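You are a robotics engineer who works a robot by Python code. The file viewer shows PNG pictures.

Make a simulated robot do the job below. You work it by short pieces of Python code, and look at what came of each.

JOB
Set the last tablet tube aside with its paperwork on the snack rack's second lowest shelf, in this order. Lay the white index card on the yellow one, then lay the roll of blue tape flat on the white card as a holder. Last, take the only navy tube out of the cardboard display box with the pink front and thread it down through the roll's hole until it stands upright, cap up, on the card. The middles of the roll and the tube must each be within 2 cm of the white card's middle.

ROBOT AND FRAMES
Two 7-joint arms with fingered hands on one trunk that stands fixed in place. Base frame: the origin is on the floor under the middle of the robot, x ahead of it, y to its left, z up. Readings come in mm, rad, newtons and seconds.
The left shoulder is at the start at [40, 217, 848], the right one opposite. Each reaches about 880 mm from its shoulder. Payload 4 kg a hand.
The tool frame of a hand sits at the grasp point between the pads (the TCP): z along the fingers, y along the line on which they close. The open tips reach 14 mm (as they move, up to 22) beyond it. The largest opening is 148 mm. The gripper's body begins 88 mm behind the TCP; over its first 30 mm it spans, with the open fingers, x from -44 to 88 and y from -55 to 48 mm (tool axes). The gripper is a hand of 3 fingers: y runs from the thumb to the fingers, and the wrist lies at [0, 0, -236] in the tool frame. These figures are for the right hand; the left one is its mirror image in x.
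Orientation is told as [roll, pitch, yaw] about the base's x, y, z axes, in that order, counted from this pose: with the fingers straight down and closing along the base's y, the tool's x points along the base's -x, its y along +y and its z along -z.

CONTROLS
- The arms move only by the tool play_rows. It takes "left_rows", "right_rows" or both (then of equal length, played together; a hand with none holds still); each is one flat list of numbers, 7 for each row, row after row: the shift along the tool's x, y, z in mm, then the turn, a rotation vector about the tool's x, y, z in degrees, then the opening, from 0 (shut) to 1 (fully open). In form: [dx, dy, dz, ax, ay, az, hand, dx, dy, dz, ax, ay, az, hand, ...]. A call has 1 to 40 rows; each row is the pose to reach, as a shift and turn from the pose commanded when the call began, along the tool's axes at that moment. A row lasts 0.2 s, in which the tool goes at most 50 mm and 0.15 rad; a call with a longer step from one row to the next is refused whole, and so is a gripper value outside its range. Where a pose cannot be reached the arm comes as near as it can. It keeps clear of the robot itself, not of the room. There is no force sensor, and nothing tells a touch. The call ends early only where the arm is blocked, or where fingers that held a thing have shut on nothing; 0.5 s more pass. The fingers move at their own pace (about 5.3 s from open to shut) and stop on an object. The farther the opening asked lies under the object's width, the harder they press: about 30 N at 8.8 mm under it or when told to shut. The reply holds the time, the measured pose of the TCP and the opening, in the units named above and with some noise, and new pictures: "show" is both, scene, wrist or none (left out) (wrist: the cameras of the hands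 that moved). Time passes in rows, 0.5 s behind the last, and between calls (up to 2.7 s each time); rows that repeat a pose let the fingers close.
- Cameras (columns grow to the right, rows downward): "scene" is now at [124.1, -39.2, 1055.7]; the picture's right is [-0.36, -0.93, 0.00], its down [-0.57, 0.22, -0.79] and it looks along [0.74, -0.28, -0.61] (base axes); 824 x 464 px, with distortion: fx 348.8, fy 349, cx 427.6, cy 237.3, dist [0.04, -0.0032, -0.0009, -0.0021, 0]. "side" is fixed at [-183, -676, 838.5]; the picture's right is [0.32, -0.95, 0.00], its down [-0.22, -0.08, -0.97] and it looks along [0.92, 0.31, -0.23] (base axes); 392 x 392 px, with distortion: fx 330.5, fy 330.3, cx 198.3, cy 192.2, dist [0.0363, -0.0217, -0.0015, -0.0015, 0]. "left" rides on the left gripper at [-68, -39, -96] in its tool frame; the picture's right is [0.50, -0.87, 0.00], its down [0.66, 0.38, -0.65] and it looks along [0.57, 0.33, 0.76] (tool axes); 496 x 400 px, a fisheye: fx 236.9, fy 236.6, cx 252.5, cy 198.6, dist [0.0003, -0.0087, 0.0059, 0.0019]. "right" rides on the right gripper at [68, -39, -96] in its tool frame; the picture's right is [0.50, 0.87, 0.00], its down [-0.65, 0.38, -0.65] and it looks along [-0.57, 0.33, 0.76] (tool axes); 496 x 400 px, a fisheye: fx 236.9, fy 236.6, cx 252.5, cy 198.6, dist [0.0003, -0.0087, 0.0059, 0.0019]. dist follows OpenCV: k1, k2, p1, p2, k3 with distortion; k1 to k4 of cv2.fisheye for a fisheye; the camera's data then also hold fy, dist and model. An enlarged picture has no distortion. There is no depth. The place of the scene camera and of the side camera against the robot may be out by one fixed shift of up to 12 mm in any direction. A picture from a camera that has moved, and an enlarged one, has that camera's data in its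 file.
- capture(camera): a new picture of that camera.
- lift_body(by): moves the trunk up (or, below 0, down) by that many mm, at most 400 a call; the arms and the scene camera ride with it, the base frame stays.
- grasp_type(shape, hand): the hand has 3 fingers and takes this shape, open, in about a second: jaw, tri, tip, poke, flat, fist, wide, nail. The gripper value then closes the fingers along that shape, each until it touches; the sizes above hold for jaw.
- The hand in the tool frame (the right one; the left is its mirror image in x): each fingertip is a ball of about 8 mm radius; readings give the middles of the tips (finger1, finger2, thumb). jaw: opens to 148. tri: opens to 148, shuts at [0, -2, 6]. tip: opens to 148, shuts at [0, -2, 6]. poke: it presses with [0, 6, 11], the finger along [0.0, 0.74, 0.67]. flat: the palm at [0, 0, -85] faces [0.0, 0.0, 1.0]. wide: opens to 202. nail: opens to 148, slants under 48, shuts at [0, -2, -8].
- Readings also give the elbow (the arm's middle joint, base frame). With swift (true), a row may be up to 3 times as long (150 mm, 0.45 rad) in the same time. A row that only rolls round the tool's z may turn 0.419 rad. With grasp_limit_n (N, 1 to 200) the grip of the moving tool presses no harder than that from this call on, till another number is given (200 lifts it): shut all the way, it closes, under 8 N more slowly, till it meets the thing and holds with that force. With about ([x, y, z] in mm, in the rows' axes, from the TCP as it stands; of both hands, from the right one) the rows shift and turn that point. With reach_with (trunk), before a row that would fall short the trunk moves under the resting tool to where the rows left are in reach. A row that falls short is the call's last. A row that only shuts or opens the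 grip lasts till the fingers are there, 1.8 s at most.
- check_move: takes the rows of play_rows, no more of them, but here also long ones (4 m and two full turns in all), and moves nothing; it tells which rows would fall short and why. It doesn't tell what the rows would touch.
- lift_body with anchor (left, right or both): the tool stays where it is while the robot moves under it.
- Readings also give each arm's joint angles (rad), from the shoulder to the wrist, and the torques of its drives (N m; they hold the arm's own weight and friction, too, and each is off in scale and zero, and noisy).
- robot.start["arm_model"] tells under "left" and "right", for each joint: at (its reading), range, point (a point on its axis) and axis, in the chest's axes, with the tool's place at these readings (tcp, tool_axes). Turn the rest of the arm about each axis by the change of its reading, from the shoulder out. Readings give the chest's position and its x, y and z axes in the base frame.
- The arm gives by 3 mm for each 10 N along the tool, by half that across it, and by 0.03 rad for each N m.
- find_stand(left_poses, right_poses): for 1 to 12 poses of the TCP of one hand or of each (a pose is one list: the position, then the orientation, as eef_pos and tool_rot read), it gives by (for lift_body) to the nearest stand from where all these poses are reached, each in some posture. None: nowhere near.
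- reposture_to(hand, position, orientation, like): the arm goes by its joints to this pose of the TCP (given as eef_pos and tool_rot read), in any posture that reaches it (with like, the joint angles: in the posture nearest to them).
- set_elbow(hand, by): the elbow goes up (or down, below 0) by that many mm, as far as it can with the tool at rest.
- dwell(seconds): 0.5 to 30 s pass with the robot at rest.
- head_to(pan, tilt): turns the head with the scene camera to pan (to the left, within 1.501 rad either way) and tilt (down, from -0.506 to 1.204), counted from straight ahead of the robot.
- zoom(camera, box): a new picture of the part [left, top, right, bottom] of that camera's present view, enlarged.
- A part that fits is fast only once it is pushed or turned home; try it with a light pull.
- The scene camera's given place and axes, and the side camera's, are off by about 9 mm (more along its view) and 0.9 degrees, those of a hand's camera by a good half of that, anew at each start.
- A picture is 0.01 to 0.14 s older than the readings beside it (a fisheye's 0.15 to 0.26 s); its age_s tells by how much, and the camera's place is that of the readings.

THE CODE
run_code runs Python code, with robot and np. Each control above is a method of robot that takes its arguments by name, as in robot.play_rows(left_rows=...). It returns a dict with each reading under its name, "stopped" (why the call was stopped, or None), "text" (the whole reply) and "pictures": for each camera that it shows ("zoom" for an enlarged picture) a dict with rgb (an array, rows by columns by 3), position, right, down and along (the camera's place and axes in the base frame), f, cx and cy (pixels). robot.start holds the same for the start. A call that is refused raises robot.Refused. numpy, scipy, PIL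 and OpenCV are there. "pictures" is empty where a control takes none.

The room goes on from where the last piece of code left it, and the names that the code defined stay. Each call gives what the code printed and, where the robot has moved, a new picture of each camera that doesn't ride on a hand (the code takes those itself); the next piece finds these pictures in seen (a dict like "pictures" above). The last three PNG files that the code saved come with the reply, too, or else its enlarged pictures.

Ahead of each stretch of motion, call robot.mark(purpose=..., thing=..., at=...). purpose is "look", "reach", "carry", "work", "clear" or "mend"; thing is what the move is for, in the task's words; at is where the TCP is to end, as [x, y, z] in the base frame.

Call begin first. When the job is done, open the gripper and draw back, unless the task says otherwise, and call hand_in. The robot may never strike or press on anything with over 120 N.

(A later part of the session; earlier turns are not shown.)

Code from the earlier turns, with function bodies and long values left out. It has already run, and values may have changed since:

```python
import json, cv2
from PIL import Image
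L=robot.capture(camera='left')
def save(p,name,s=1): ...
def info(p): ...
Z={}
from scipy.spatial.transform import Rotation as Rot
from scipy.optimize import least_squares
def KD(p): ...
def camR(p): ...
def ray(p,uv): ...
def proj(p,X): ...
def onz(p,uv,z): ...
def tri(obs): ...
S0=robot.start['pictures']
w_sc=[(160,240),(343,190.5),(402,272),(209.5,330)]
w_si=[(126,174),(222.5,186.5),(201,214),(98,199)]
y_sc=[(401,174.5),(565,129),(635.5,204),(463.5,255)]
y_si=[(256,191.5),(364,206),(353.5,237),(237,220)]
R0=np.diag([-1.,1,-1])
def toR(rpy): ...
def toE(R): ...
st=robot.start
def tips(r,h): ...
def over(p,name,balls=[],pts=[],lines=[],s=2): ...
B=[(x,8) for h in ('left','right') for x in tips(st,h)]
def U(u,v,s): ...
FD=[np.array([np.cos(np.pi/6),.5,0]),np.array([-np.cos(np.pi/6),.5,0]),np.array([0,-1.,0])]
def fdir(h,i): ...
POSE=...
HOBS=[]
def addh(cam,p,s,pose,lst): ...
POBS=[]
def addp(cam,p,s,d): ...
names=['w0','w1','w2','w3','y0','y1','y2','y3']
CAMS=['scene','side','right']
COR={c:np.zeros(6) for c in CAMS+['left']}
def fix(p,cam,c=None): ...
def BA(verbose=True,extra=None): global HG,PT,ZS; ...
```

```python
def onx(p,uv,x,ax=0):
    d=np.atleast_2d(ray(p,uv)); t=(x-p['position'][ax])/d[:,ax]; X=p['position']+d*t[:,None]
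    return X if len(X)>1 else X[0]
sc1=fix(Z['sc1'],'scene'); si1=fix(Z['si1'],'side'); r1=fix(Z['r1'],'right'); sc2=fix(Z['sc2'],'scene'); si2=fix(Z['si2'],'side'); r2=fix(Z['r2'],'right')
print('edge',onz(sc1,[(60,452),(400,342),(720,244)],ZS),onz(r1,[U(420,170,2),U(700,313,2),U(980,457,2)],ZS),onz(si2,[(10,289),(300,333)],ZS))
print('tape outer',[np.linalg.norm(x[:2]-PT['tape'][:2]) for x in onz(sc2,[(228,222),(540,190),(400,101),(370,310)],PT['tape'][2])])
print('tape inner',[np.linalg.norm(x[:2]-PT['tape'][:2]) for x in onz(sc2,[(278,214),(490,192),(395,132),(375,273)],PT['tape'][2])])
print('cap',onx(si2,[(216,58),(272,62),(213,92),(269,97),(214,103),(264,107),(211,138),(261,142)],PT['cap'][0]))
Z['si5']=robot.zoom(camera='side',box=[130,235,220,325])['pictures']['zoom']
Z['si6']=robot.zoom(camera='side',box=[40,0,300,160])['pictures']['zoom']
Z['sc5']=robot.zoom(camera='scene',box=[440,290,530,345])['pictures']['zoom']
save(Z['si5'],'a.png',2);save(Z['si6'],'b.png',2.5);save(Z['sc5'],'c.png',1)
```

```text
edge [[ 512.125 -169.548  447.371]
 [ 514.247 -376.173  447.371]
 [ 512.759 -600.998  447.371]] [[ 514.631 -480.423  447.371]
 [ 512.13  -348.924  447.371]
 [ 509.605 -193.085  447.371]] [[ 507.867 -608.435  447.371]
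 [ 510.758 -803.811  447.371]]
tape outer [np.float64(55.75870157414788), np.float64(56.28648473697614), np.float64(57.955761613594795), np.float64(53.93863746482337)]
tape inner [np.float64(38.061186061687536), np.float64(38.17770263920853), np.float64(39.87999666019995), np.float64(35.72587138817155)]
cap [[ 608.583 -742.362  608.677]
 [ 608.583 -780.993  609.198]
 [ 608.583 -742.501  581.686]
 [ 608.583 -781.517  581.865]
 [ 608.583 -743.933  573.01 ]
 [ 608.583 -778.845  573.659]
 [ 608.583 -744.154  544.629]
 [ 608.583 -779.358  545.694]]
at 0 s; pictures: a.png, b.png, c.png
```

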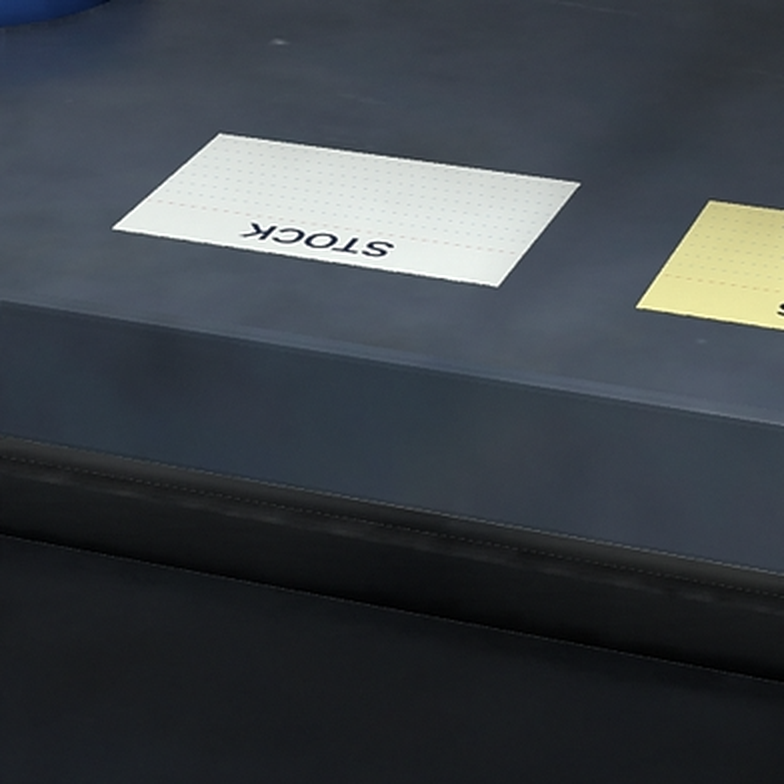

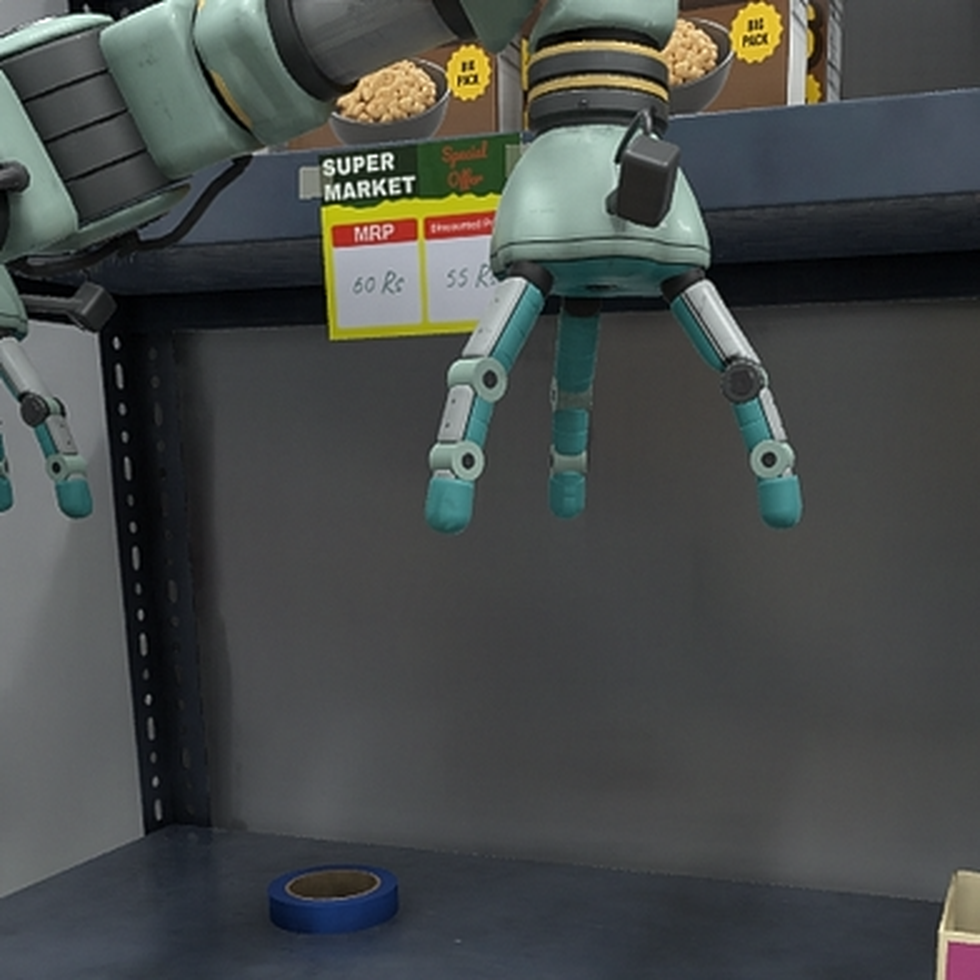

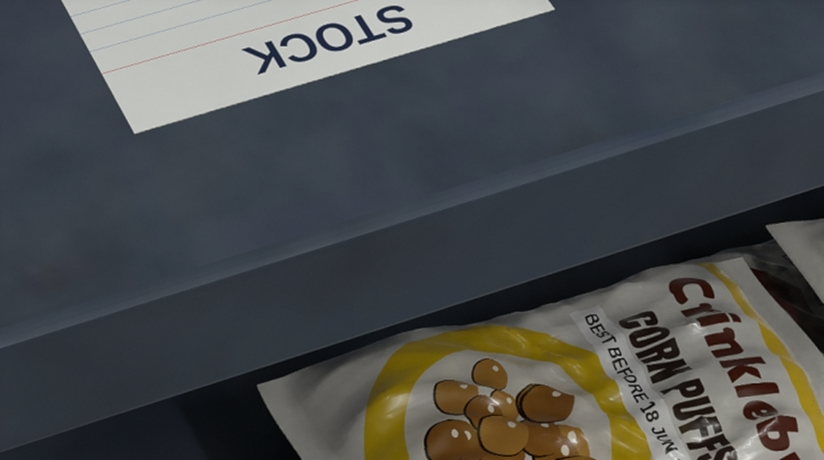

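```python
si5=fix(Z['si5'],'side'); si6=fix(Z['si6'],'side'); sc5=fix(Z['sc5'],'scene')
for x in (508,510,512):
    print(x,onx(si5,[U(400,357,2),U(400,368,2),U(400,505,2)],x)[:,2],onx(sc5,[(400,207),(400,224),(400,323)],x)[:,2])
print('upper',onx(si6,[U(850,98,2.5),U(850,200,2.5),U(330,340,2.5),U(320,155,2.5),U(520,135,2.5)],510))
sc=fix(S0['scene'],'scene'); rr=fix(S0['right'],'right')
print('left post',onz(sc,[(252,390),(232,260)],ZS),'right post',onz(r2,[U(232,85,2),U(262,803,2)],ZS))
AM=st['arm_model']
def chest(r): return np.array(r['chest position']),np.array(r['chest axes']).T
def fk(q,h='right',ch=None,allp=False):
    m=AM[h]; Rm=np.eye(3); t=np.zeros(3); P=[];A=[]
    for i in range(7):
        a=np.array(m['axis'][i]);a=a/np.linalg.norm(a);p=np.array(m['point'][i])
        P.append(Rm@p+t);A.append(Rm@a)
        Ri=cv2.Rodrigues(a*(q[i]-m['at'][i]))[0]; t=Rm@(p-Ri@p)+t; Rm=Rm@Ri
    cp,cR=ch if ch is not None else CH
    T=cp+cR@(Rm@np.array(m['tcp'])+t); Rt=cR@Rm@np.array(m['tool_axes']).T
    if allp: return T,Rt,np.array(P)@cR.T+cp,np.array(A)@cR.T
    return T,Rt
CH=chest(st)
print(fk(st['right_joint angles'],allp=True))
RG=np.array(AM['right']['range'])
def ik(T,Rt,q0,h='right',it=60):
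    q=np.array(q0,float)
    for k in range(it):
        t,Rm,P,A=fk(q,h,allp=True)
        e=np.r_[T-t,200*Rot.from_matrix(Rt@Rm.T).as_rotvec()]
        if np.linalg.norm(e)<.05: break
        J=np.r_[np.cross(A,t-P).T,200*A.T]
        dq=J.T@np.linalg.solve(J@J.T+25*np.eye(6),e); n=np.abs(dq).max()
        if n>.2: dq*=.2/n
        q=np.clip(q+dq,RG[:,0],RG[:,1])
    return q,np.linalg.norm(e)
```

```text
508 [449.001 445.626 403.021] [456.928 449.753 406.092]
510 [447.87  444.485 401.754] [453.975 446.765 402.888]
512 [446.738 443.343 400.487] [451.023 443.777 399.683]
upper [[ 510.    -585.924 1007.388]
 [ 510.    -587.896  960.548]
 [ 510.    -289.433  903.456]
 [ 510.    -289.092 1003.269]
 [ 510.    -410.963 1004.218]]
left post [[511.531 130.396 447.371]
 [892.612 182.099 447.371]] right post [[ 511.951 -919.066  447.371]
 [ 937.483 -967.415  447.371]]
(array([ 374.689, -498.624,  821.442]), array([[-1.   ,  0.001,  0.003],
       [ 0.001,  1.   , -0.   ],
       [-0.003, -0.   , -1.   ]]), array([[  40.106, -147.402,  846.745],
       [  40.106, -217.502,  846.754],
       [ 141.403, -211.587,  888.089],
       [ 376.785, -227.093,  991.274],
       [ 394.684, -314.437, 1020.384],
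       [ 374.077, -498.573, 1057.052],
       [ 374.176, -498.592, 1002.05 ]]), array([[ 0.   , -1.   ,  0.   ],
       [ 0.378,  0.   , -0.926],
       [ 0.925,  0.054,  0.377],
       [ 0.379, -0.222, -0.898],
       [-0.109, -0.975,  0.195],
       [ 0.546, -0.674, -0.499],
       [ 0.003, -0.   , -1.   ]]))
at 0 s; pictures: none, as the robot has not moved
```

```python
print(L.keys())
print('wall',onz(sc,[(47,385),(0,350),(72,404),(190,372),(45,462)],0))
def ori(pitch,az=0,roll=0):
    # fingers point along azimuth az, pitched down; roll 0: thumb on top/far
    p=np.radians(pitch); z=np.array([np.cos(p),0,-np.sin(p)]); y=-np.array([np.sin(p),0,np.cos(p)]); x=np.cross(y,z)
    return Rot.from_euler('z',az,degrees=True).as_matrix()@np.c_[x,y,z]@Rot.from_euler('z',roll,degrees=True).as_matrix()
CMD={'right':[np.array(st['right_eef_pos'],float),R0.copy(),1.0],'left':[np.array(st['left_eef_pos'],float),R0.copy(),1.0]}
def rows(poses,h='right'):
    p0,Rc,_=CMD[h]; out=[]
    for p,Rm,g in poses:
        out+=list(Rc.T@(np.array(p,float)-p0))+list(np.degrees(Rot.from_matrix(Rc.T@Rm).as_rotvec()))+[g]
    return [float(v) for v in out]
for roll in (0,180):
    seq=[([480,-400,600],ori(60,0,roll),.5),([618,-340,460],ori(45,0,roll),.3),([540,-340,460],ori(45,0,roll),.3),([460,-340,450],ori(10,0,roll),.3),([490,-340,450],ori(5,0,roll),.3),([590,-510,500],ori(45,0,roll),.3),([700,-135,465],ori(68,7,roll),.3),([551,-510,465],ori(68,0,roll),.3),([608,-762,600],ori(47,-44,roll),.3)]
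    c=robot.check_move(right_rows=rows(seq)); print(roll,c['text'])
print(c.keys())
```

```text
dict_keys(['stopped', 'text', 'taken', 'pictures'])
wall [[1055.766  828.612    0.   ]
 [1259.097 1015.487    0.   ]
 [ 958.099  739.205    0.   ]
 [ 947.314  442.969    0.   ]
 [ 800.891  743.302    0.   ]]
0 right hand would fall short: row 2, 3, 4, 5, 6, 7, 8 (row 2: the arm would meet the other arm; short by 29.0 mm and 0.035 rad; another posture of the arm reaches the last pose; with reach_with the robot looks for a place from which the rows are in reach)
right fingertips at the last pose, as now bent (base frame): [[541.0, -793.0, 569.0], [639.0, -691.0, 569.0], [655.0, -805.0, 653.0]]
180 right hand would fall short: row 2, 3, 4, 5, 6, 7, 8 (row 2: the arm would meet the other arm; short by 29.0 mm and 0.035 rad; another posture of the arm reaches the last pose; with reach_with the robot looks for a place from which the rows are in reach)
right fingertips at the last pose, as now bent (base frame): [[682.0, -733.0, 625.0], [584.0, -835.0, 625.0], [568.0, -722.0, 541.0]]
dict_keys(['stopped', 'text', 'right hand would fall short', 'right fingertips at the last pose, as now bent (base frame)', 'pictures'])
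at 0 s; pictures: scene, side
```

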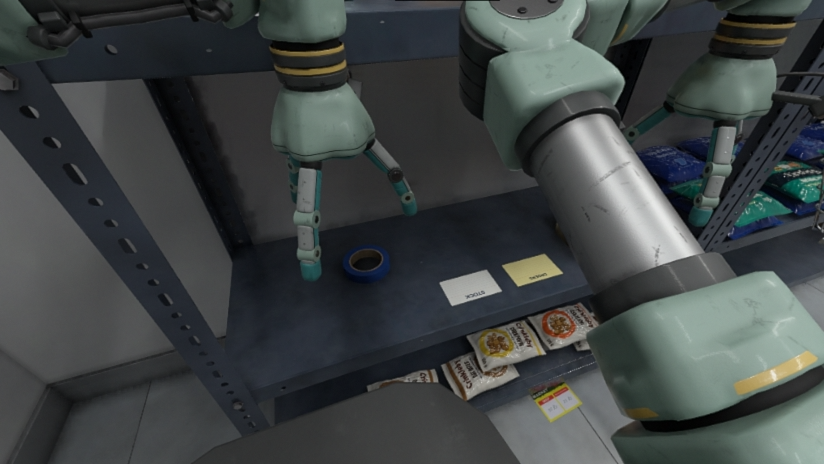

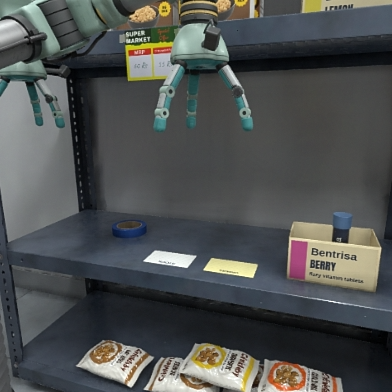

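```python
def lerp(a,b,t):
    return (np.array(a[0],float)*(1-t)+np.array(b[0],float)*t, a[1]@Rot.from_rotvec(t*Rot.from_matrix(a[1].T@b[1]).as_rotvec()).as_matrix(), a[2]*(1-t)+b[2]*t)
def simq(seq,q0,n=15,start=None,pr=True):
    q=np.array(q0,float); a=start or CMD['right']
    for b in seq:
        for t in np.linspace(0,1,n+1)[1:]:
            p,Rm,_=lerp(a,b,t); q,e=ik(p,Rm,q)
        P=fk(q,allp=True)[2]
        if pr: print(np.round(b[0]),q.round(2),round(e,1),'elbow',P[3].round(),'wrist',P[5].round())
        a=b
    return q
LP=([370,150,816],R0,1.0)
for roll in (0,180,-179):
    seq=[([480,-400,600],ori(60,0,roll),.5),([618,-340,460],ori(45,0,roll),.3),([540,-340,460],ori(45,0,roll),.3),([460,-340,450],ori(10,0,roll),.3),([490,-340,450],ori(5,0,roll),.3),([590,-510,500],ori(45,0,roll),.3),([700,-135,465],ori(68,7,roll),.3),([551,-510,465],ori(68,0,roll),.3),([608,-762,600],ori(47,-44,roll),.3)]
    c=robot.check_move(right_rows=rows(seq),left_rows=rows([LP]*len(seq),'left')); print(roll,c['text'])
    simq(seq,st['right_joint angles'])
    if roll==180: break
```

```text
0 right hand would fall short: row 4, 5 (row 4: the arm would meet the robot's body; short by 6.0 mm and 0.052 rad; another posture of the arm reaches the last pose; with reach_with the robot looks for a place from which the rows are in reach)
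left fingertips at the last pose, as now bent (base frame): [[441.0, 192.0, 811.0], [299.0, 192.0, 811.0], [370.0, 69.0, 811.0]]
right fingertips at the last pose, as now bent (base frame): [[541.0, -793.0, 569.0], [639.0, -691.0, 569.0], [655.0, -805.0, 653.0]]
[ 480 -400  600] [ 1.6  -0.33  1.76  2.13  1.55  1.87 -2.45] 0.0 elbow [ 395. -127.  851.] wrist [ 362. -400.  804.]
[ 618 -340  460] [ 1.33 -0.4   1.95  1.66  2.36  1.34 -2.14] 0.0 elbow [ 375. -102.  752.] wrist [ 451. -340.  627.]
[ 540 -340  460] [ 1.38 -0.4   2.11  1.95  2.34  1.57 -2.47] 0.0 elbow [377. -99. 767.] wrist [ 373. -340.  627.]
[ 460 -340  450] [ 0.93 -0.37  2.19  1.93  2.86  2.38 -2.96] 0.0 elbow [ 310. -109.  624.] wrist [ 228. -340.  491.]
[ 490 -340  450] [ 0.97 -0.33  2.24  1.81  2.86  2.34 -3.  ] 11.3 elbow [ 322. -122.  632.] wrist [ 255. -340.  471.]
[ 590 -510  500] [ 1.39  0.02  1.94  1.5   2.09  1.58 -2.31] 0.0 elbow [ 397. -252.  771.] wrist [ 423. -510.  667.]
[ 700 -135  465] [ 1.6  -0.4   2.43  0.96  1.09  0.7  -0.86] 2.2 elbow [385. -93. 835.] wrist [ 613. -147.  683.]
[ 551 -510  465] [ 1.75  0.27  2.49  1.37  1.43  0.8  -1.97] 0.0 elbow [ 386. -332.  885.] wrist [ 463. -510.  683.]
[ 608 -762  600] [ 1.59  0.53  2.08  0.63  1.34  0.69 -0.75] 0.0 elbow [ 343. -423.  838.] wrist [ 492. -650.  772.]
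180 every row is in reach
left fingertips at the last pose, as now bent (base frame): [[441.0, 192.0, 811.0], [299.0, 192.0, 811.0], [370.0, 69.0, 811.0]]
right fingertips at the last pose, as now bent (base frame): [[682.0, -733.0, 625.0], [584.0, -835.0, 625.0], [568.0, -722.0, 541.0]]
[ 480 -400  600] [ 1.04 -0.25  1.1   2.13  1.19  2.86  0.48] 0.0 elbow [ 357. -153.  675.] wrist [ 362. -400.  804.]
[ 618 -340  460] [ 0.72 -0.34  1.01  1.66  2.54  1.59  1.66] 0.0 elbow [ 284. -119.  591.] wrist [ 451. -340.  627.]
[ 540 -340  460] [ 0.57 -0.39  1.    1.95  2.55  1.82  1.53] 0.0 elbow [ 241. -103.  562.] wrist [ 373. -340.  627.]
[ 460 -340  450] [ 0.93 -0.37  2.19  1.94  2.86  2.38  0.18] 0.0 elbow [ 310. -109.  624.] wrist [ 228. -340.  491.]
[ 490 -340  450] [ 0.99 -0.32  2.26  1.81  2.86  2.36  0.08] 0.0 elbow [ 325. -125.  635.] wrist [ 255. -340.  471.]
[ 590 -510  500] [1.41 0.03 1.96 1.5  2.08 1.56 0.81] 0.0 elbow [ 398. -255.  778.] wrist [ 423. -510.  667.]
[ 700 -135  465] [ 1.6  -0.4   2.43  0.96  1.08  0.7   2.28] 2.2 elbow [385. -93. 835.] wrist [ 613. -147.  683.]
[ 551 -510  465] [1.75 0.27 2.49 1.37 1.43 0.8  1.17] 0.0 elbow [ 386. -332.  885.] wrist [ 463. -510.  683.]
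[ 608 -762  600] [1.59 0.53 2.08 0.63 1.34 0.7  2.4 ] 0.0 elbow [ 343. -424.  838.] wrist [ 492. -650.  772.]
at 0 s; pictures: scene, side
```

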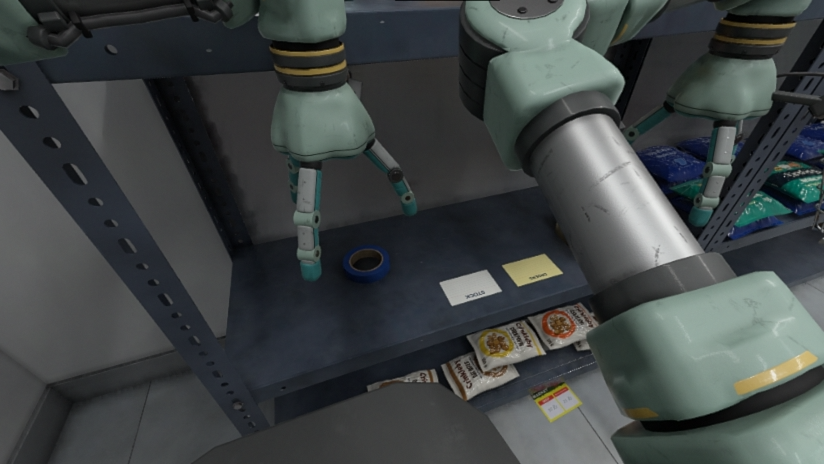

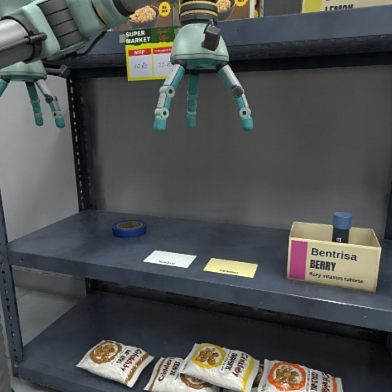

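```python
for roll,az,pp in ((0,0,18),(0,15,15),(0,25,15),(0,30,10),(180,0,15),(180,20,15)):
    seq=[([520,-400,600],ori(58,az,roll),.5),([612,-340,460],ori(45,az,roll),.3),([540,-340,460],ori(45,az,roll),.3),([460,-345,450],ori(pp,az,roll),.3),([490,-340,450],ori(pp,az,roll),.3),([590,-510,500],ori(45,az,roll),.3),([700,-135,465],ori(75,7,roll),.3),([551,-510,465],ori(75,0,roll),.3),([608,-762,600],ori(49,-44,roll),.3)]
    c=robot.check_move(right_rows=rows(seq),left_rows=rows([LP]*len(seq),'left')); print(roll,az,pp,c['text'].split('\n')[0])
```

```text
0 0 18 every row is in reach
0 15 15 right hand would fall short: row 4 (row 4: the arm would meet the robot's body; short by 12.0 mm and 0.087 rad; another posture of the arm reaches the last pose; with reach_with the robot looks for a place from which the rows are in reach)
0 25 15 right hand would fall short: row 4, 5, 7 (row 4: the arm would meet the robot's body; short by 34.0 mm and 0.227 rad; another posture of the arm reaches the last pose; with reach_with the robot looks for a place from which the rows are in reach)
0 30 10 right hand would fall short: row 4, 5, 6, 7 (row 4: the arm would meet the robot's body; short by 44.0 mm and 0.419 rad; another posture of the arm reaches the last pose; with reach_with the robot looks for a place from which the rows are in reach)
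180 0 15 every row is in reach
180 20 15 right hand would fall short: row 4 (row 4: the arm would meet the robot's body; short by 10.0 mm and 0.07 rad; another posture of the arm reaches the last pose; with reach_with the robot looks for a place from which the rows are in reach)
at 0 s; pictures: scene, side
```

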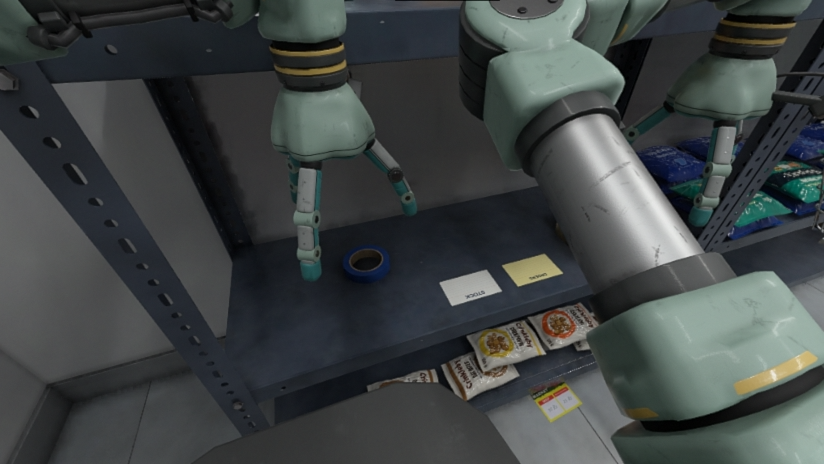

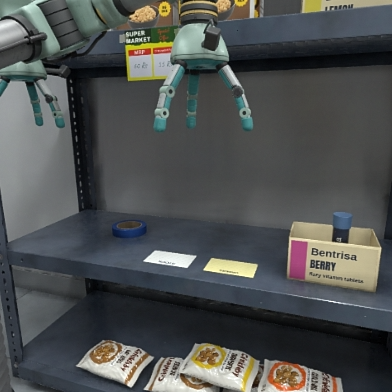

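```python
for roll,az,pp,yy in ((0,-10,12,-340),(0,-20,8,-340),(0,0,14,-370),(0,-10,8,-370),(180,0,3,-340),(0,0,14,-340)):
    seq=[([520,-400,600],ori(58,0,roll),.5),([612,-340,460],ori(45,0,roll),.3),([540,yy,460],ori(45,0,roll),.3),([465,yy,450],ori(pp+6,az,roll),.2),([490,yy,448],ori(pp,az,roll),.2),([590,-510,500],ori(45,az,roll),.3),([700,-135,465],ori(75,7,roll),.3),([551,-510,465],ori(75,0,roll),.3),([608,-762,600],ori(49,-44,roll),.3)]
    c=robot.check_move(right_rows=rows(seq),left_rows=rows([LP]*len(seq),'left')); print(roll,az,pp,yy,c['text'].split('\n')[0])
```

```text
0 -10 12 -340 right hand would fall short: row 5 (row 5: joint 5, 7 at its end (1 is at the shoulder); short by 15.0 mm and 0.07 rad; another posture of the arm reaches the last pose; with reach_with the robot looks for a place from which the rows are in reach)
0 -20 8 -340 right hand would fall short: row 4, 5, 6 (row 4: joint 3, 5, 7 at its end (1 is at the shoulder); short by 23.0 mm and 0.209 rad; another posture of the arm reaches the last pose; with reach_with the robot looks for a place from which the rows are in reach)
0 0 14 -370 every row is in reach
0 -10 8 -370 right hand would fall short: row 5 (row 5: joint 5, 7 at its end (1 is at the shoulder); short by 16.0 mm and 0.07 rad; another posture of the arm reaches the last pose; with reach_with the robot looks for a place from which the rows are in reach)
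180 0 3 -340 every row is in reach
0 0 14 -340 every row is in reach
at 0 s; pictures: scene, side
```

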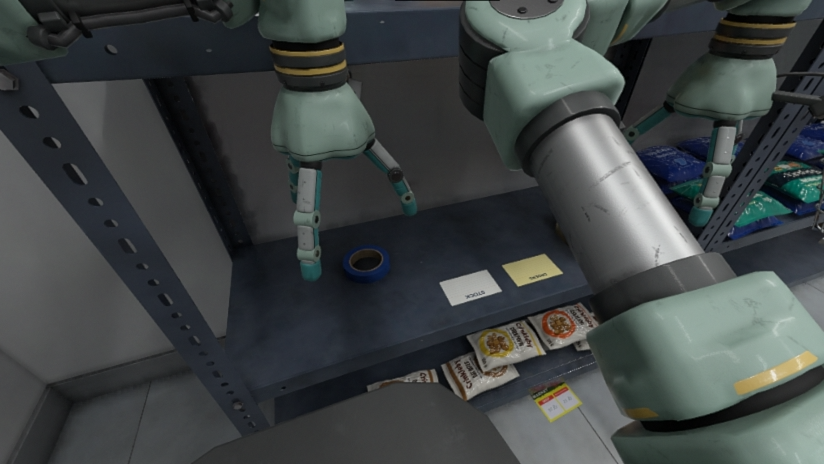

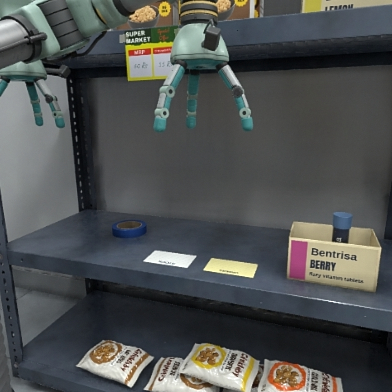

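```python
from scipy.interpolate import PchipInterpolator, CubicSpline
from scipy.spatial.transform import RotationSpline
def path(wps,h='right',v=36,w=.12,n=None,nmin=3,start=None):
    W=[tuple(start or CMD[h])]+[(np.array(p,float),Rm,g) for p,Rm,g in wps]
    d=[max(np.linalg.norm(b[0]-a[0])/v,Rot.from_matrix(a[1].T@b[1]).magnitude()/w,1e-3) for a,b in zip(W,W[1:])]
    s=np.r_[0,np.cumsum(d)]
    P=PchipInterpolator(s,np.array([x[0] for x in W])); G=PchipInterpolator(s,[x[2] for x in W])
    Rb=W[0][1]; RV=PchipInterpolator(s,np.array([Rot.from_matrix(Rb.T@x[1]).as_rotvec() for x in W]))
    n=n or max(nmin,int(np.ceil(s[-1]*1.35)))
    t=np.linspace(0,1,401); vel=np.minimum(1,np.minimum(t,1-t)/.25); c=np.cumsum(vel); c=(c-c[0])/(c[-1]-c[0])
    u=np.interp(np.arange(1,n+1)/n,t,c)*s[-1]
    return [(P(x),Rb@Rot.from_rotvec(RV(x)).as_matrix(),float(np.clip(G(x),0,1))) for x in u]
LOG=[]
def report(r):
    p=np.array(r['right_eef_pos']); Rm=toR(r['right_tool_rot'])
    print('t',r['time'],'stopped',r['stopped'],'pos',p,'err',(p-CMD['right'][0]).round(1),'rot err deg',np.degrees(Rot.from_matrix(Rm@CMD['right'][1].T).as_rotvec()).round(2),'w',r['right_grip_width'])
    print(' tips',np.array(r['right_fingertips']).tolist(),'->',tips(r,'right').round(1).tolist())
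    print(' q',r['right_joint angles'],'tau',r['right_joint torques'],'elbow',r['right_elbow'],'chest',r['chest position'])
def play(ps,left=None,**kw):
    global last
    a={'right_rows':rows(ps)}
    if left: a['left_rows']=rows(left,'left')
    r=robot.play_rows(**a,**kw); last=r
    CMD['right']=list(ps[-1])
    if left: CMD['left']=list(left[-1])
    LOG.append((tuple(CMD['right']),r)); report(r)
    if r['stopped']: print(r['text'])
    return r
def chk(ps,left=None):
    a={'right_rows':rows(ps)}
    if left: a['left_rows']=rows(left,'left')
    t=robot.check_move(**a)['text'].split('\n')[0]; print(len(ps),'rows:',t); return t.startswith('every')
def O(p,az=0): return ori(p,az,120)
def G(r): return 2*(r-8)/148
def low(Rm,r): return Rm@((FD[0]+FD[2])/2*r+[0,0,6])   # midpoint of the two low tips from the TCP
WC=np.mean([PT['w%d'%i] for i in range(4)],0); YC=np.mean([PT['y%d'%i] for i in range(4)],0); print(WC,YC)
Rd=O(50); touch=np.array([606,WC[1],ZS+8.3])-low(Rd,30); print(touch)
p1=path([(touch+[-45,-25,130],lerp(CMD['right'],(touch,Rd,0),.8)[1],G(30)),(touch+[0,0,25],Rd,G(30))],n=20)
l1=path([LP],'left',n=12); l1+= [l1[-1]]*8
rest=[(touch,Rd,G(30)),(touch+[-77,0,0],Rd,G(30)),([460,-340,455],O(20),.3),([490,-340,446],O(8),.3),([590,-510,500],O(48),.3),([700,-135,465],O(75,7),.3),([551,-510,465],O(75),.3),([608,-762,600],O(49,-44),.3)]
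chk(p1+rest,l1+[l1[-1]]*len(rest))
q=simq(p1,st['right_joint angles'],n=1)
```

```text
[ 598.171 -340.567  447.391] [ 597.951 -510.41   447.376]
[ 613.634 -340.567  469.909]
28 rows: every row is in reach
[ 379. -498.  818.] [ 1.95 -0.06  1.35  1.65  0.39  2.21 -0.88] 0.0 elbow [ 378. -227.  988.] wrist [ 378. -498. 1054.]
[ 386. -493.  813.] [ 1.93 -0.07  1.35  1.66  0.41  2.22 -0.87] 0.0 elbow [ 380. -223.  983.] wrist [ 380. -494. 1049.]
[ 397. -485.  805.] [ 1.91 -0.08  1.35  1.68  0.45  2.24 -0.85] 0.0 elbow [ 383. -216.  975.] wrist [ 384. -488. 1040.]
[ 412. -474.  793.] [ 1.88 -0.11  1.35  1.71  0.51  2.26 -0.82] 0.0 elbow [ 387. -207.  963.] wrist [ 389. -479. 1028.]
[ 430. -460.  777.] [ 1.83 -0.14  1.35  1.75  0.59  2.29 -0.79] 0.0 elbow [ 392. -196.  946.] wrist [ 395. -468. 1010.]
[ 449. -446.  759.] [ 1.77 -0.17  1.34  1.79  0.68  2.32 -0.75] 0.0 elbow [ 397. -184.  924.] wrist [ 401. -455.  990.]
[ 468. -433.  740.] [ 1.7  -0.2   1.33  1.82  0.77  2.35 -0.7 ] 0.0 elbow [ 400. -172.  900.] wrist [ 407. -443.  967.]
[ 485. -420.  720.] [ 1.62 -0.23  1.31  1.85  0.87  2.38 -0.65] 0.0 elbow [ 401. -161.  873.] wrist [ 413. -431.  944.]
[ 502. -408.  699.] [ 1.54 -0.26  1.29  1.87  0.98  2.41 -0.59] 0.0 elbow [ 401. -151.  843.] wrist [ 419. -419.  919.]
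[ 518. -398.  678.] [ 1.44 -0.28  1.25  1.89  1.09  2.44 -0.51] 0.0 elbow [ 397. -143.  811.] wrist [ 425. -408.  894.]
[ 534. -387.  656.] [ 1.34 -0.3   1.2   1.89  1.23  2.46 -0.42] 0.0 elbow [ 390. -136.  775.] wrist [ 430. -397.  867.]
[ 548. -378.  633.] [ 1.22 -0.31  1.13  1.89  1.38  2.46 -0.29] 0.0 elbow [ 380. -133.  738.] wrist [ 436. -387.  840.]
[ 562. -369.  611.] [ 1.11 -0.31  1.06  1.88  1.56  2.42 -0.12] 0.0 elbow [ 365. -132.  701.] wrist [ 441. -377.  813.]
[ 576. -361.  587.] [ 1.01 -0.31  1.    1.86  1.76  2.32  0.07] 0.0 elbow [ 350. -131.  671.] wrist [ 446. -368.  784.]
[ 588. -354.  562.] [ 0.94 -0.32  0.99  1.83  1.94  2.17  0.24] 0.0 elbow [ 336. -126.  651.] wrist [ 451. -359.  754.]
[ 598. -349.  538.] [ 0.9  -0.34  1.01  1.8   2.08  2.02  0.36] 0.0 elbow [ 326. -120.  640.] wrist [ 455. -352.  726.]
[ 605. -345.  519.] [ 0.87 -0.36  1.03  1.76  2.18  1.91  0.43] 0.0 elbow [ 320. -115.  633.] wrist [ 458. -347.  704.]
[ 610. -342.  506.] [ 0.86 -0.36  1.05  1.73  2.24  1.82  0.48] 0.0 elbow [ 315. -112.  629.] wrist [ 461. -343.  688.]
[ 613. -341.  498.] [ 0.85 -0.37  1.06  1.72  2.27  1.78  0.5 ] 0.0 elbow [ 313. -110.  627.] wrist [ 462. -341.  678.]
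[ 614. -341.  495.] [ 0.85 -0.37  1.06  1.71  2.29  1.76  0.51] 0.0 elbow [ 312. -110.  626.] wrist [ 462. -340.  675.]
at 0 s; pictures: scene, side
```

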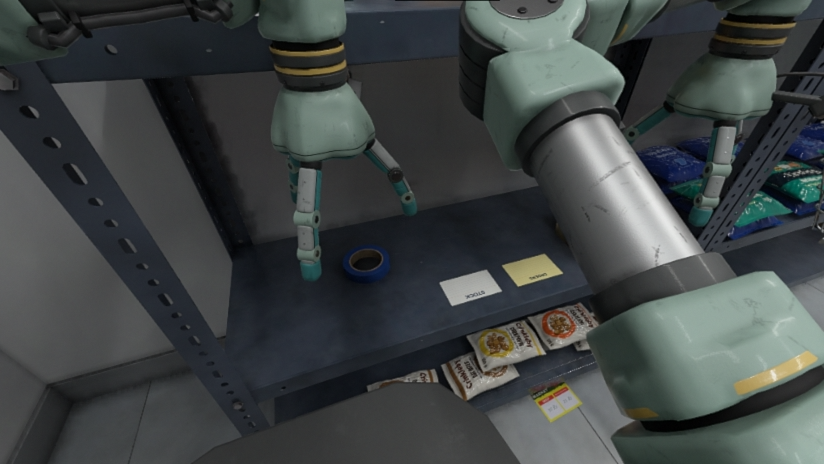

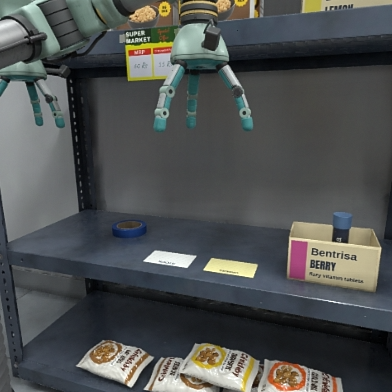

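```python
p1=path([(touch+[-75,-30,130],lerp(CMD['right'],(touch,Rd,0),.75)[1],G(34)),(touch+[0,0,25],Rd,G(30))],n=20)
if chk(p1,l1):
    robot.mark(purpose='reach',thing='white index card',at=[float(v) for v in touch])
    r=play(p1,l1,show='both')
    print(r['text'])
    V1=r['pictures']; save(V1['right'],'a.png',2)
    print(info(V1['right']),info(V1['scene']))
```

```text
20 rows: right hand would fall short: row 17, 18, 19, 20 (row 17: the arm would meet the robot's body; short by 9.0 mm and 0.017 rad; another posture of the arm reaches the last pose; with reach_with the robot looks for a place from which the rows are in reach)
at 0 s; pictures: scene, side
```

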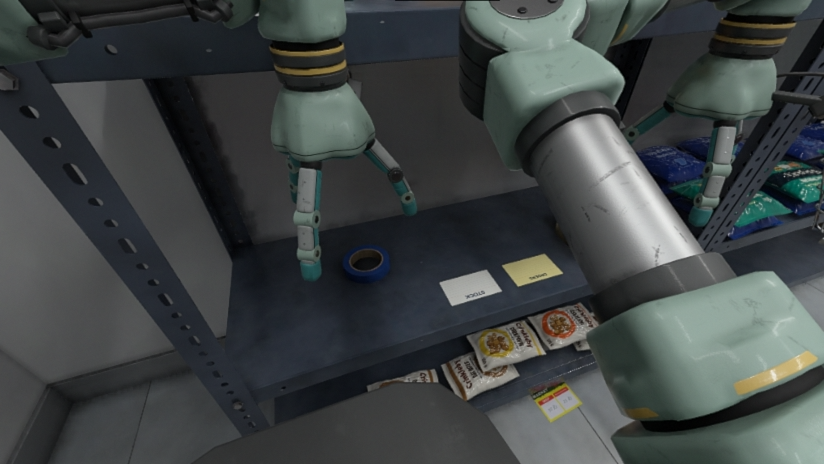

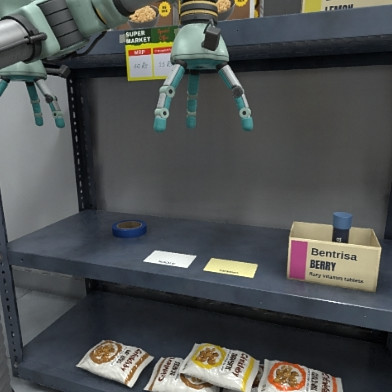

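```python
rng=np.random.default_rng(0)
def fam(T,Rt,n=60):
    out=[]
    for i in range(n):
        q,e=ik(np.array(T,float),Rt,rng.uniform(RG[:,0],RG[:,1]),it=80)
        if e<.3: out.append((q,fk(q,allp=True)[2][3],np.minimum(q-RG[:,0],RG[:,1]-q).min()))
    out.sort(key=lambda o:(o[0][2]>0,o[0][5]>0,o[1][1]))
    for o in out: print(o[0].round(2),o[1].round(),round(o[2],2))
print('touch');fam(touch,Rd);print('pinch');fam([490,-340,446],O(10))
```

```text
touch
[ 1.1   0.96 -1.52  1.67  0.88 -0.96  0.29] [ 251. -498.  742.] 0.85
[ 0.85  0.92 -1.13  1.67  0.92 -1.11  0.13] [ 231. -491.  695.] 0.85
[ 1.68  0.78 -2.47  1.67  0.58 -0.63  0.93] [ 314. -461.  854.] 0.09
[ 1.7   0.77 -2.51  1.67  0.56 -0.62  0.97] [ 317. -458.  858.] 0.06
[ 1.73  0.74 -2.57  1.67  0.52 -0.6   1.05] [ 322. -451.  866.] 0.0
[ 1.73  0.74 -2.57  1.67  0.52 -0.6   1.05] [ 322. -451.  866.] 0.0
[ 0.45  0.59 -0.33  1.67  0.9  -1.47 -0.28] [ 201. -413.  582.] 0.85
[ 0.41  0.39 -0.06  1.67  0.84 -1.61 -0.48] [ 203. -354.  548.] 0.79
[ 1.12  0.96 -1.55  1.67 -2.77  0.95  2.94] [ 252. -499.  745.] 0.06
[ 1.43  0.92 -2.02  1.67 -2.77  0.79 -3.  ] [ 280. -491.  800.] 0.0
[ 1.43  0.92 -2.02  1.67 -2.77  0.79 -3.  ] [ 280. -491.  800.] 0.0
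[ 1.48  0.9  -2.1   1.67 -2.78  0.77 -2.94] [ 285. -488.  808.] 0.06
[ 1.51  0.89 -2.16  1.67 -2.79  0.75 -2.89] [ 289. -485.  816.] 0.07
[ 0.41  0.34  0.    1.67  0.82 -1.64 -0.53] [ 205. -339.  542.] 0.74
[ 0.43  0.14  0.24  1.67  0.73 -1.73 -0.74] [ 218. -275.  532.] 0.54
[ 0.56 -0.15  0.62  1.67  0.51 -1.77 -1.13] [ 255. -180.  552.] 0.25
[ 1.7  -0.16  2.5   1.67 -0.37 -0.97 -2.98] [ 404. -176.  868.] 0.03
[ 0.5  -0.05  0.47  1.67  2.64  1.77  1.07] [ 239. -214.  539.] 0.22
[ 0.61 -0.2   0.71  1.67  2.5   1.76  0.83] [ 265. -164.  562.] 0.2
[ 0.62 -0.22  0.74  1.67  2.49  1.76  0.8 ] [ 269. -157.  567.] 0.18
[ 0.65 -0.25  0.8   1.67  2.46  1.75  0.75] [ 275. -147.  574.] 0.15
[ 1.62 -0.25  2.34  1.67  2.23  1.08 -0.22] [ 400. -147.  842.] 0.15
pinch
[ 0.54  1.05 -1.57  1.86 -0.65 -1.29  1.51] [ 147. -520.  669.] 0.65
[ 0.65  1.05 -1.71  1.86 -0.61 -1.36  1.57] [ 162. -519.  678.] 0.65
[ 0.67  1.05 -1.75  1.86 -0.59 -1.38  1.59] [ 165. -519.  680.] 0.65
[ 0.19  1.   -1.06  1.86 -0.77 -1.04  1.28] [  95. -512.  635.] 0.65
[ 0.95  0.99 -2.15  1.86 -0.45 -1.59  1.79] [ 212. -509.  705.] 0.41
[ 0.06  0.96 -0.87  1.86 -0.82 -0.93  1.17] [  73. -503.  619.] 0.65
[ 1.13  0.9  -2.43  1.86 -0.3  -1.76  1.98] [ 250. -491.  722.] 0.13
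[ 1.2   0.84 -2.57  1.86 -0.21 -1.86  2.09] [ 270. -478.  730.] 0.0
[-0.24  0.62 -0.24  1.86 -0.78 -0.42  0.51] [  -2. -423.  546.] 0.65
[-0.24  0.62 -0.24  1.86 -0.77 -0.42  0.51] [  -2. -423.  546.] 0.65
[-0.27  0.41 -0.01  1.86 -0.15 -0.24 -0.37] [ -19. -362.  515.] 0.65
[ 0.39  1.05 -1.36  1.86  1.79  1.19 -2.38] [ 126. -519.  656.] 0.62
[ 0.37  1.04 -1.32  1.86  1.79  1.17 -2.38] [ 122. -518.  654.] 0.62
[ 0.25  1.02 -1.16  1.86  1.8   1.09 -2.41] [ 105. -515.  642.] 0.59
[ 0.98  0.98 -2.19  1.86  1.75  1.61 -2.29] [ 217. -507.  707.] 0.37
[ 1.2   0.84 -2.57  1.86  1.75  1.86 -2.24] [ 270. -478.  730.] 0.0
[-0.25  0.55 -0.17  1.86  2.3   0.35 -3.  ] [  -9. -405.  536.] 0.0
[-0.27  0.41 -0.01  1.86  2.86  0.24  2.65] [ -19. -362.  515.] 0.0
[-0.27  0.41 -0.01  1.86  2.86  0.24  2.65] [ -19. -362.  515.] 0.0
[-0.27  0.39  0.01  1.86 -0.04 -0.24 -0.51] [ -20. -355.  512.] 0.65
[-0.26  0.3   0.1   1.86  0.42 -0.26 -1.03] [ -21. -328.  503.] 0.65
[-0.26  0.29  0.12  1.86  0.48 -0.26 -1.09] [ -21. -324.  501.] 0.65
[-0.26  0.26  0.14  1.86  0.6  -0.28 -1.23] [ -20. -315.  499.] 0.65
[-0.22  0.12  0.29  1.86 -2.37  0.42  1.27] [ -12. -269.  488.] 0.5
[-0.21  0.08  0.32  1.86 -2.33  0.46  1.19] [  -9. -258.  486.] 0.49
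[ 1.2  -0.13  2.57  1.86  2.36  2.54 -1.42] [ 370. -185.  691.] 0.0
[ 1.2  -0.13  2.57  1.86  2.36  2.54 -1.42] [ 370. -185.  691.] 0.0
[ 1.08 -0.27  2.36  1.86  2.67  2.39 -1.08] [ 346. -139.  660.] 0.13
[ 0.99 -0.35  2.21  1.86  2.86  2.27 -0.87] [ 325. -116.  640.] 0.0
[ 0.1  -0.35  0.94  1.86 -2.43  1.17  0.39] [  94. -114.  499.] 0.05
[ 0.11 -0.36  0.95  1.86 -2.43  1.18  0.38] [  96. -113.  500.] 0.04
[ 0.15 -0.38  1.02  1.86 -2.47  1.25  0.32] [ 109. -104.  505.] 0.02
at 0 s; pictures: none, as the robot has not moved
```

```python
rest=[(touch,Rd,G(30)),(touch+[-77,0,0],Rd,G(30)),([470,-340,470],O(30),.3),([460,-340,450],O(14),.3),([490,-340,446],O(8),.3),([590,-510,500],O(48),.3),([700,-135,465],O(75,7),.3),([551,-510,465],O(75),.3),([608,-762,600],O(49,-44),.3)]
C={}
for off,fr in (([-45,-25,130],.8),([-60,-50,130],.9),([-55,-30,130],1.0),([-90,-60,130],.6),([-40,-60,130],.9)):
    p1=path([(touch+off,lerp(CMD['right'],(touch,Rd,0),fr)[1],G(34)),(touch+[0,0,25],Rd,G(30))],n=20)
    wr=np.array([p-236*Rm[:,2] for p,Rm,_ in p1]); cl=np.min(np.hypot(np.maximum(510-wr[:,0],0),np.maximum(903-wr[:,2],0)))
    print(off,fr,'wrist to tag',cl.round()); chk(p1+rest,l1+[l1[-1]]*len(rest)); C[tuple(off)]=p1
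    print(simq(p1,st['right_joint angles'],n=1,pr=False))
```

```text
[-45, -25, 130] 0.8 wrist to tag 86.0
29 rows: right hand would fall short: row 18, 19, 20, 21, 22, 23, 24, 25, 26 (row 18: the arm would meet the robot's body; short by 15.0 mm and 0.017 rad; another posture of the arm reaches the last pose; with reach_with the robot looks for a place from which the rows are in reach)
[ 0.849 -0.37   1.063  1.711  2.285  1.76   0.511]
[-60, -50, 130] 0.9 wrist to tag 125.0
29 rows: right hand would fall short: row 17, 18, 19, 20, 21, 22, 23, 24, 25, 26 (row 17: the arm would meet the robot's body; short by 10.0 mm and 0.0 rad; another posture of the arm reaches the last pose; with reach_with the robot looks for a place from which the rows are in reach)
[ 0.901 -0.395  1.145  1.711  2.262  1.73   0.458]
[-55, -30, 130] 1.0 wrist to tag 134.0
29 rows: right hand would fall short: row 16, 17, 18, 19, 20, 21, 22, 23, 24, 25, 26 (row 16: the arm would meet the robot's body; short by 9.0 mm and 0.0 rad; another posture of the arm reaches the last pose; with reach_with the robot looks for a place from which the rows are in reach)
[ 0.882 -0.387  1.116  1.711  2.27   1.741  0.476]
[-90, -60, 130] 0.6 wrist to tag 99.0
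29 rows: right hand would fall short: row 17, 18, 19, 20, 21, 22, 23, 24, 25, 26, 27 (row 17: the arm would meet the robot's body; short by 9.0 mm and 0.017 rad; another posture of the arm reaches the last pose; with reach_with the robot looks for a place from which the rows are in reach)
[ 0.907 -0.397  1.154  1.711  2.259  1.727  0.452]
[-40, -60, 130] 0.9 wrist to tag 101.0
29 rows: right hand would fall short: row 17, 18, 19, 20, 21, 22, 23, 24, 25, 26 (row 17: the arm would meet the robot's body; short by 7.0 mm and 0.0 rad; another posture of the arm reaches the last pose; with reach_with the robot looks for a place from which the rows are in reach)
[ 0.898 -0.394  1.14   1.711  2.263  1.732  0.461]
at 0 s; pictures: scene, side
```

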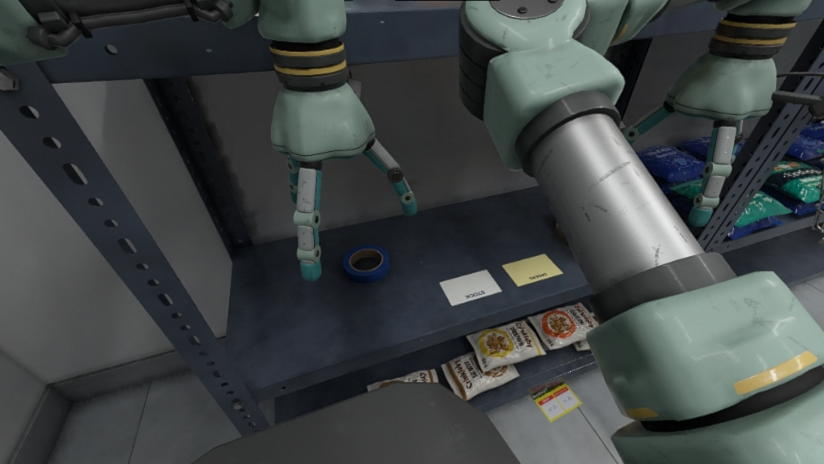

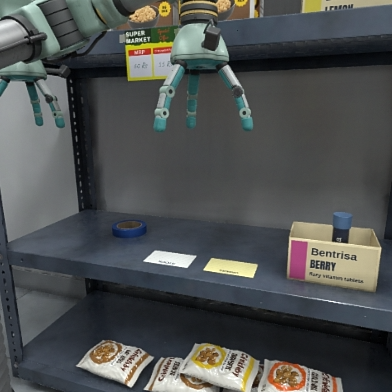

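```python
def mk(off,fr,g=30,n=20,end=25,Rd=Rd,touch=touch): return path([(touch+off,lerp(CMD['right'],(touch,Rd,0),fr)[1],G(g)),(touch+[0,0,end],Rd,G(30))],n=n)
def chk2(ps):
    ll=(l1+[l1[-1]]*40)[:len(ps)] if len(ps)>12 else [LP]*len(ps)
    t=robot.check_move(right_rows=rows(ps),left_rows=rows(ll,'left'))['text'].split('\n')[0]; print(len(ps),t[:150])
rest0=[(touch,Rd,G(30)),(touch+[-77,0,0],Rd,G(30)),([460,-340,455],O(20),.3),([490,-340,446],O(8),.3),([590,-510,500],O(48),.3),([700,-135,465],O(75,7),.3),([551,-510,465],O(75),.3),([608,-762,600],O(49,-44),.3)]
pa=mk([-45,-25,130],.8)
chk2(pa);chk2(pa);chk2(pa+rest0);chk2(pa+rest0);chk2(pa+rest);chk2(pa+rest0[:2]);chk2(pa+rest0[:4])
chk2([pa[-1]]);chk2([pa[-1]]+rest0);chk2([pa[-1]]+rest)
```

```text
20 every row is in reach
20 every row is in reach
28 every row is in reach
28 every row is in reach
29 every row is in reach
22 every row is in reach
24 every row is in reach
1 every row is in reach
9 every row is in reach
10 every row is in reach
at 0 s; pictures: scene, side
```

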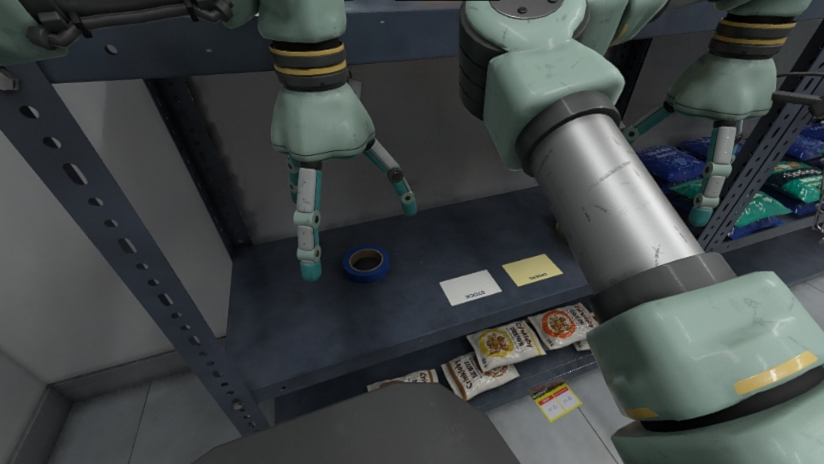

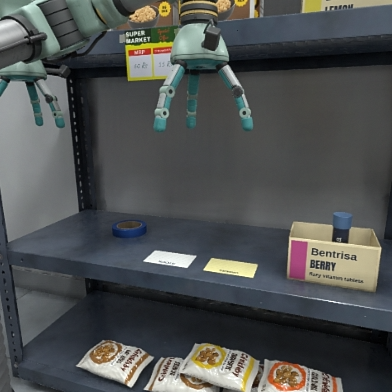

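```python
def cg(ps,g): return [(p,Rm,g) for p,Rm,_ in ps]
for off,fr in (([-45,-25,130],.8),([-60,-50,130],.9),([-55,-30,130],1.0),([-75,-30,130],.75),([-60,-35,130],.85)):
    pa=mk(off,fr); print(off,fr); chk2(cg(pa,G(30))); chk2(cg(pa,G(30))+rest); chk2(pa+rest); chk2(mk(off,fr,34))
```

```text
[-45, -25, 130] 0.8
20 every row is in reach
29 every row is in reach
29 every row is in reach
20 right hand would fall short: row 18, 19, 20 (row 18: the arm would meet the robot's body; short by 15.0 mm and 0.017 rad; another posture of the arm r
[-60, -50, 130] 0.9
20 every row is in reach
29 every row is in reach
29 every row is in reach
20 right hand would fall short: row 17, 18, 19, 20 (row 17: the arm would meet the robot's body; short by 10.0 mm and 0.0 rad; another posture of the arm
[-55, -30, 130] 1.0
20 every row is in reach
29 every row is in reach
29 every row is in reach
20 right hand would fall short: row 16, 17, 18, 19, 20 (row 16: the arm would meet the robot's body; short by 9.0 mm and 0.0 rad; another posture of the 
[-75, -30, 130] 0.75
20 every row is in reach
29 every row is in reach
29 every row is in reach
20 right hand would fall short: row 17, 18, 19, 20 (row 17: the arm would meet the robot's body; short by 9.0 mm and 0.017 rad; another posture of the ar
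[-60, -35, 130] 0.85
20 every row is in reach
29 every row is in reach
29 every row is in reach
20 right hand would fall short: row 17, 18, 19, 20 (row 17: the arm would meet the robot's body; short by 9.0 mm and 0.0 rad; another posture of the arm
at 0 s; pictures: scene, side
```

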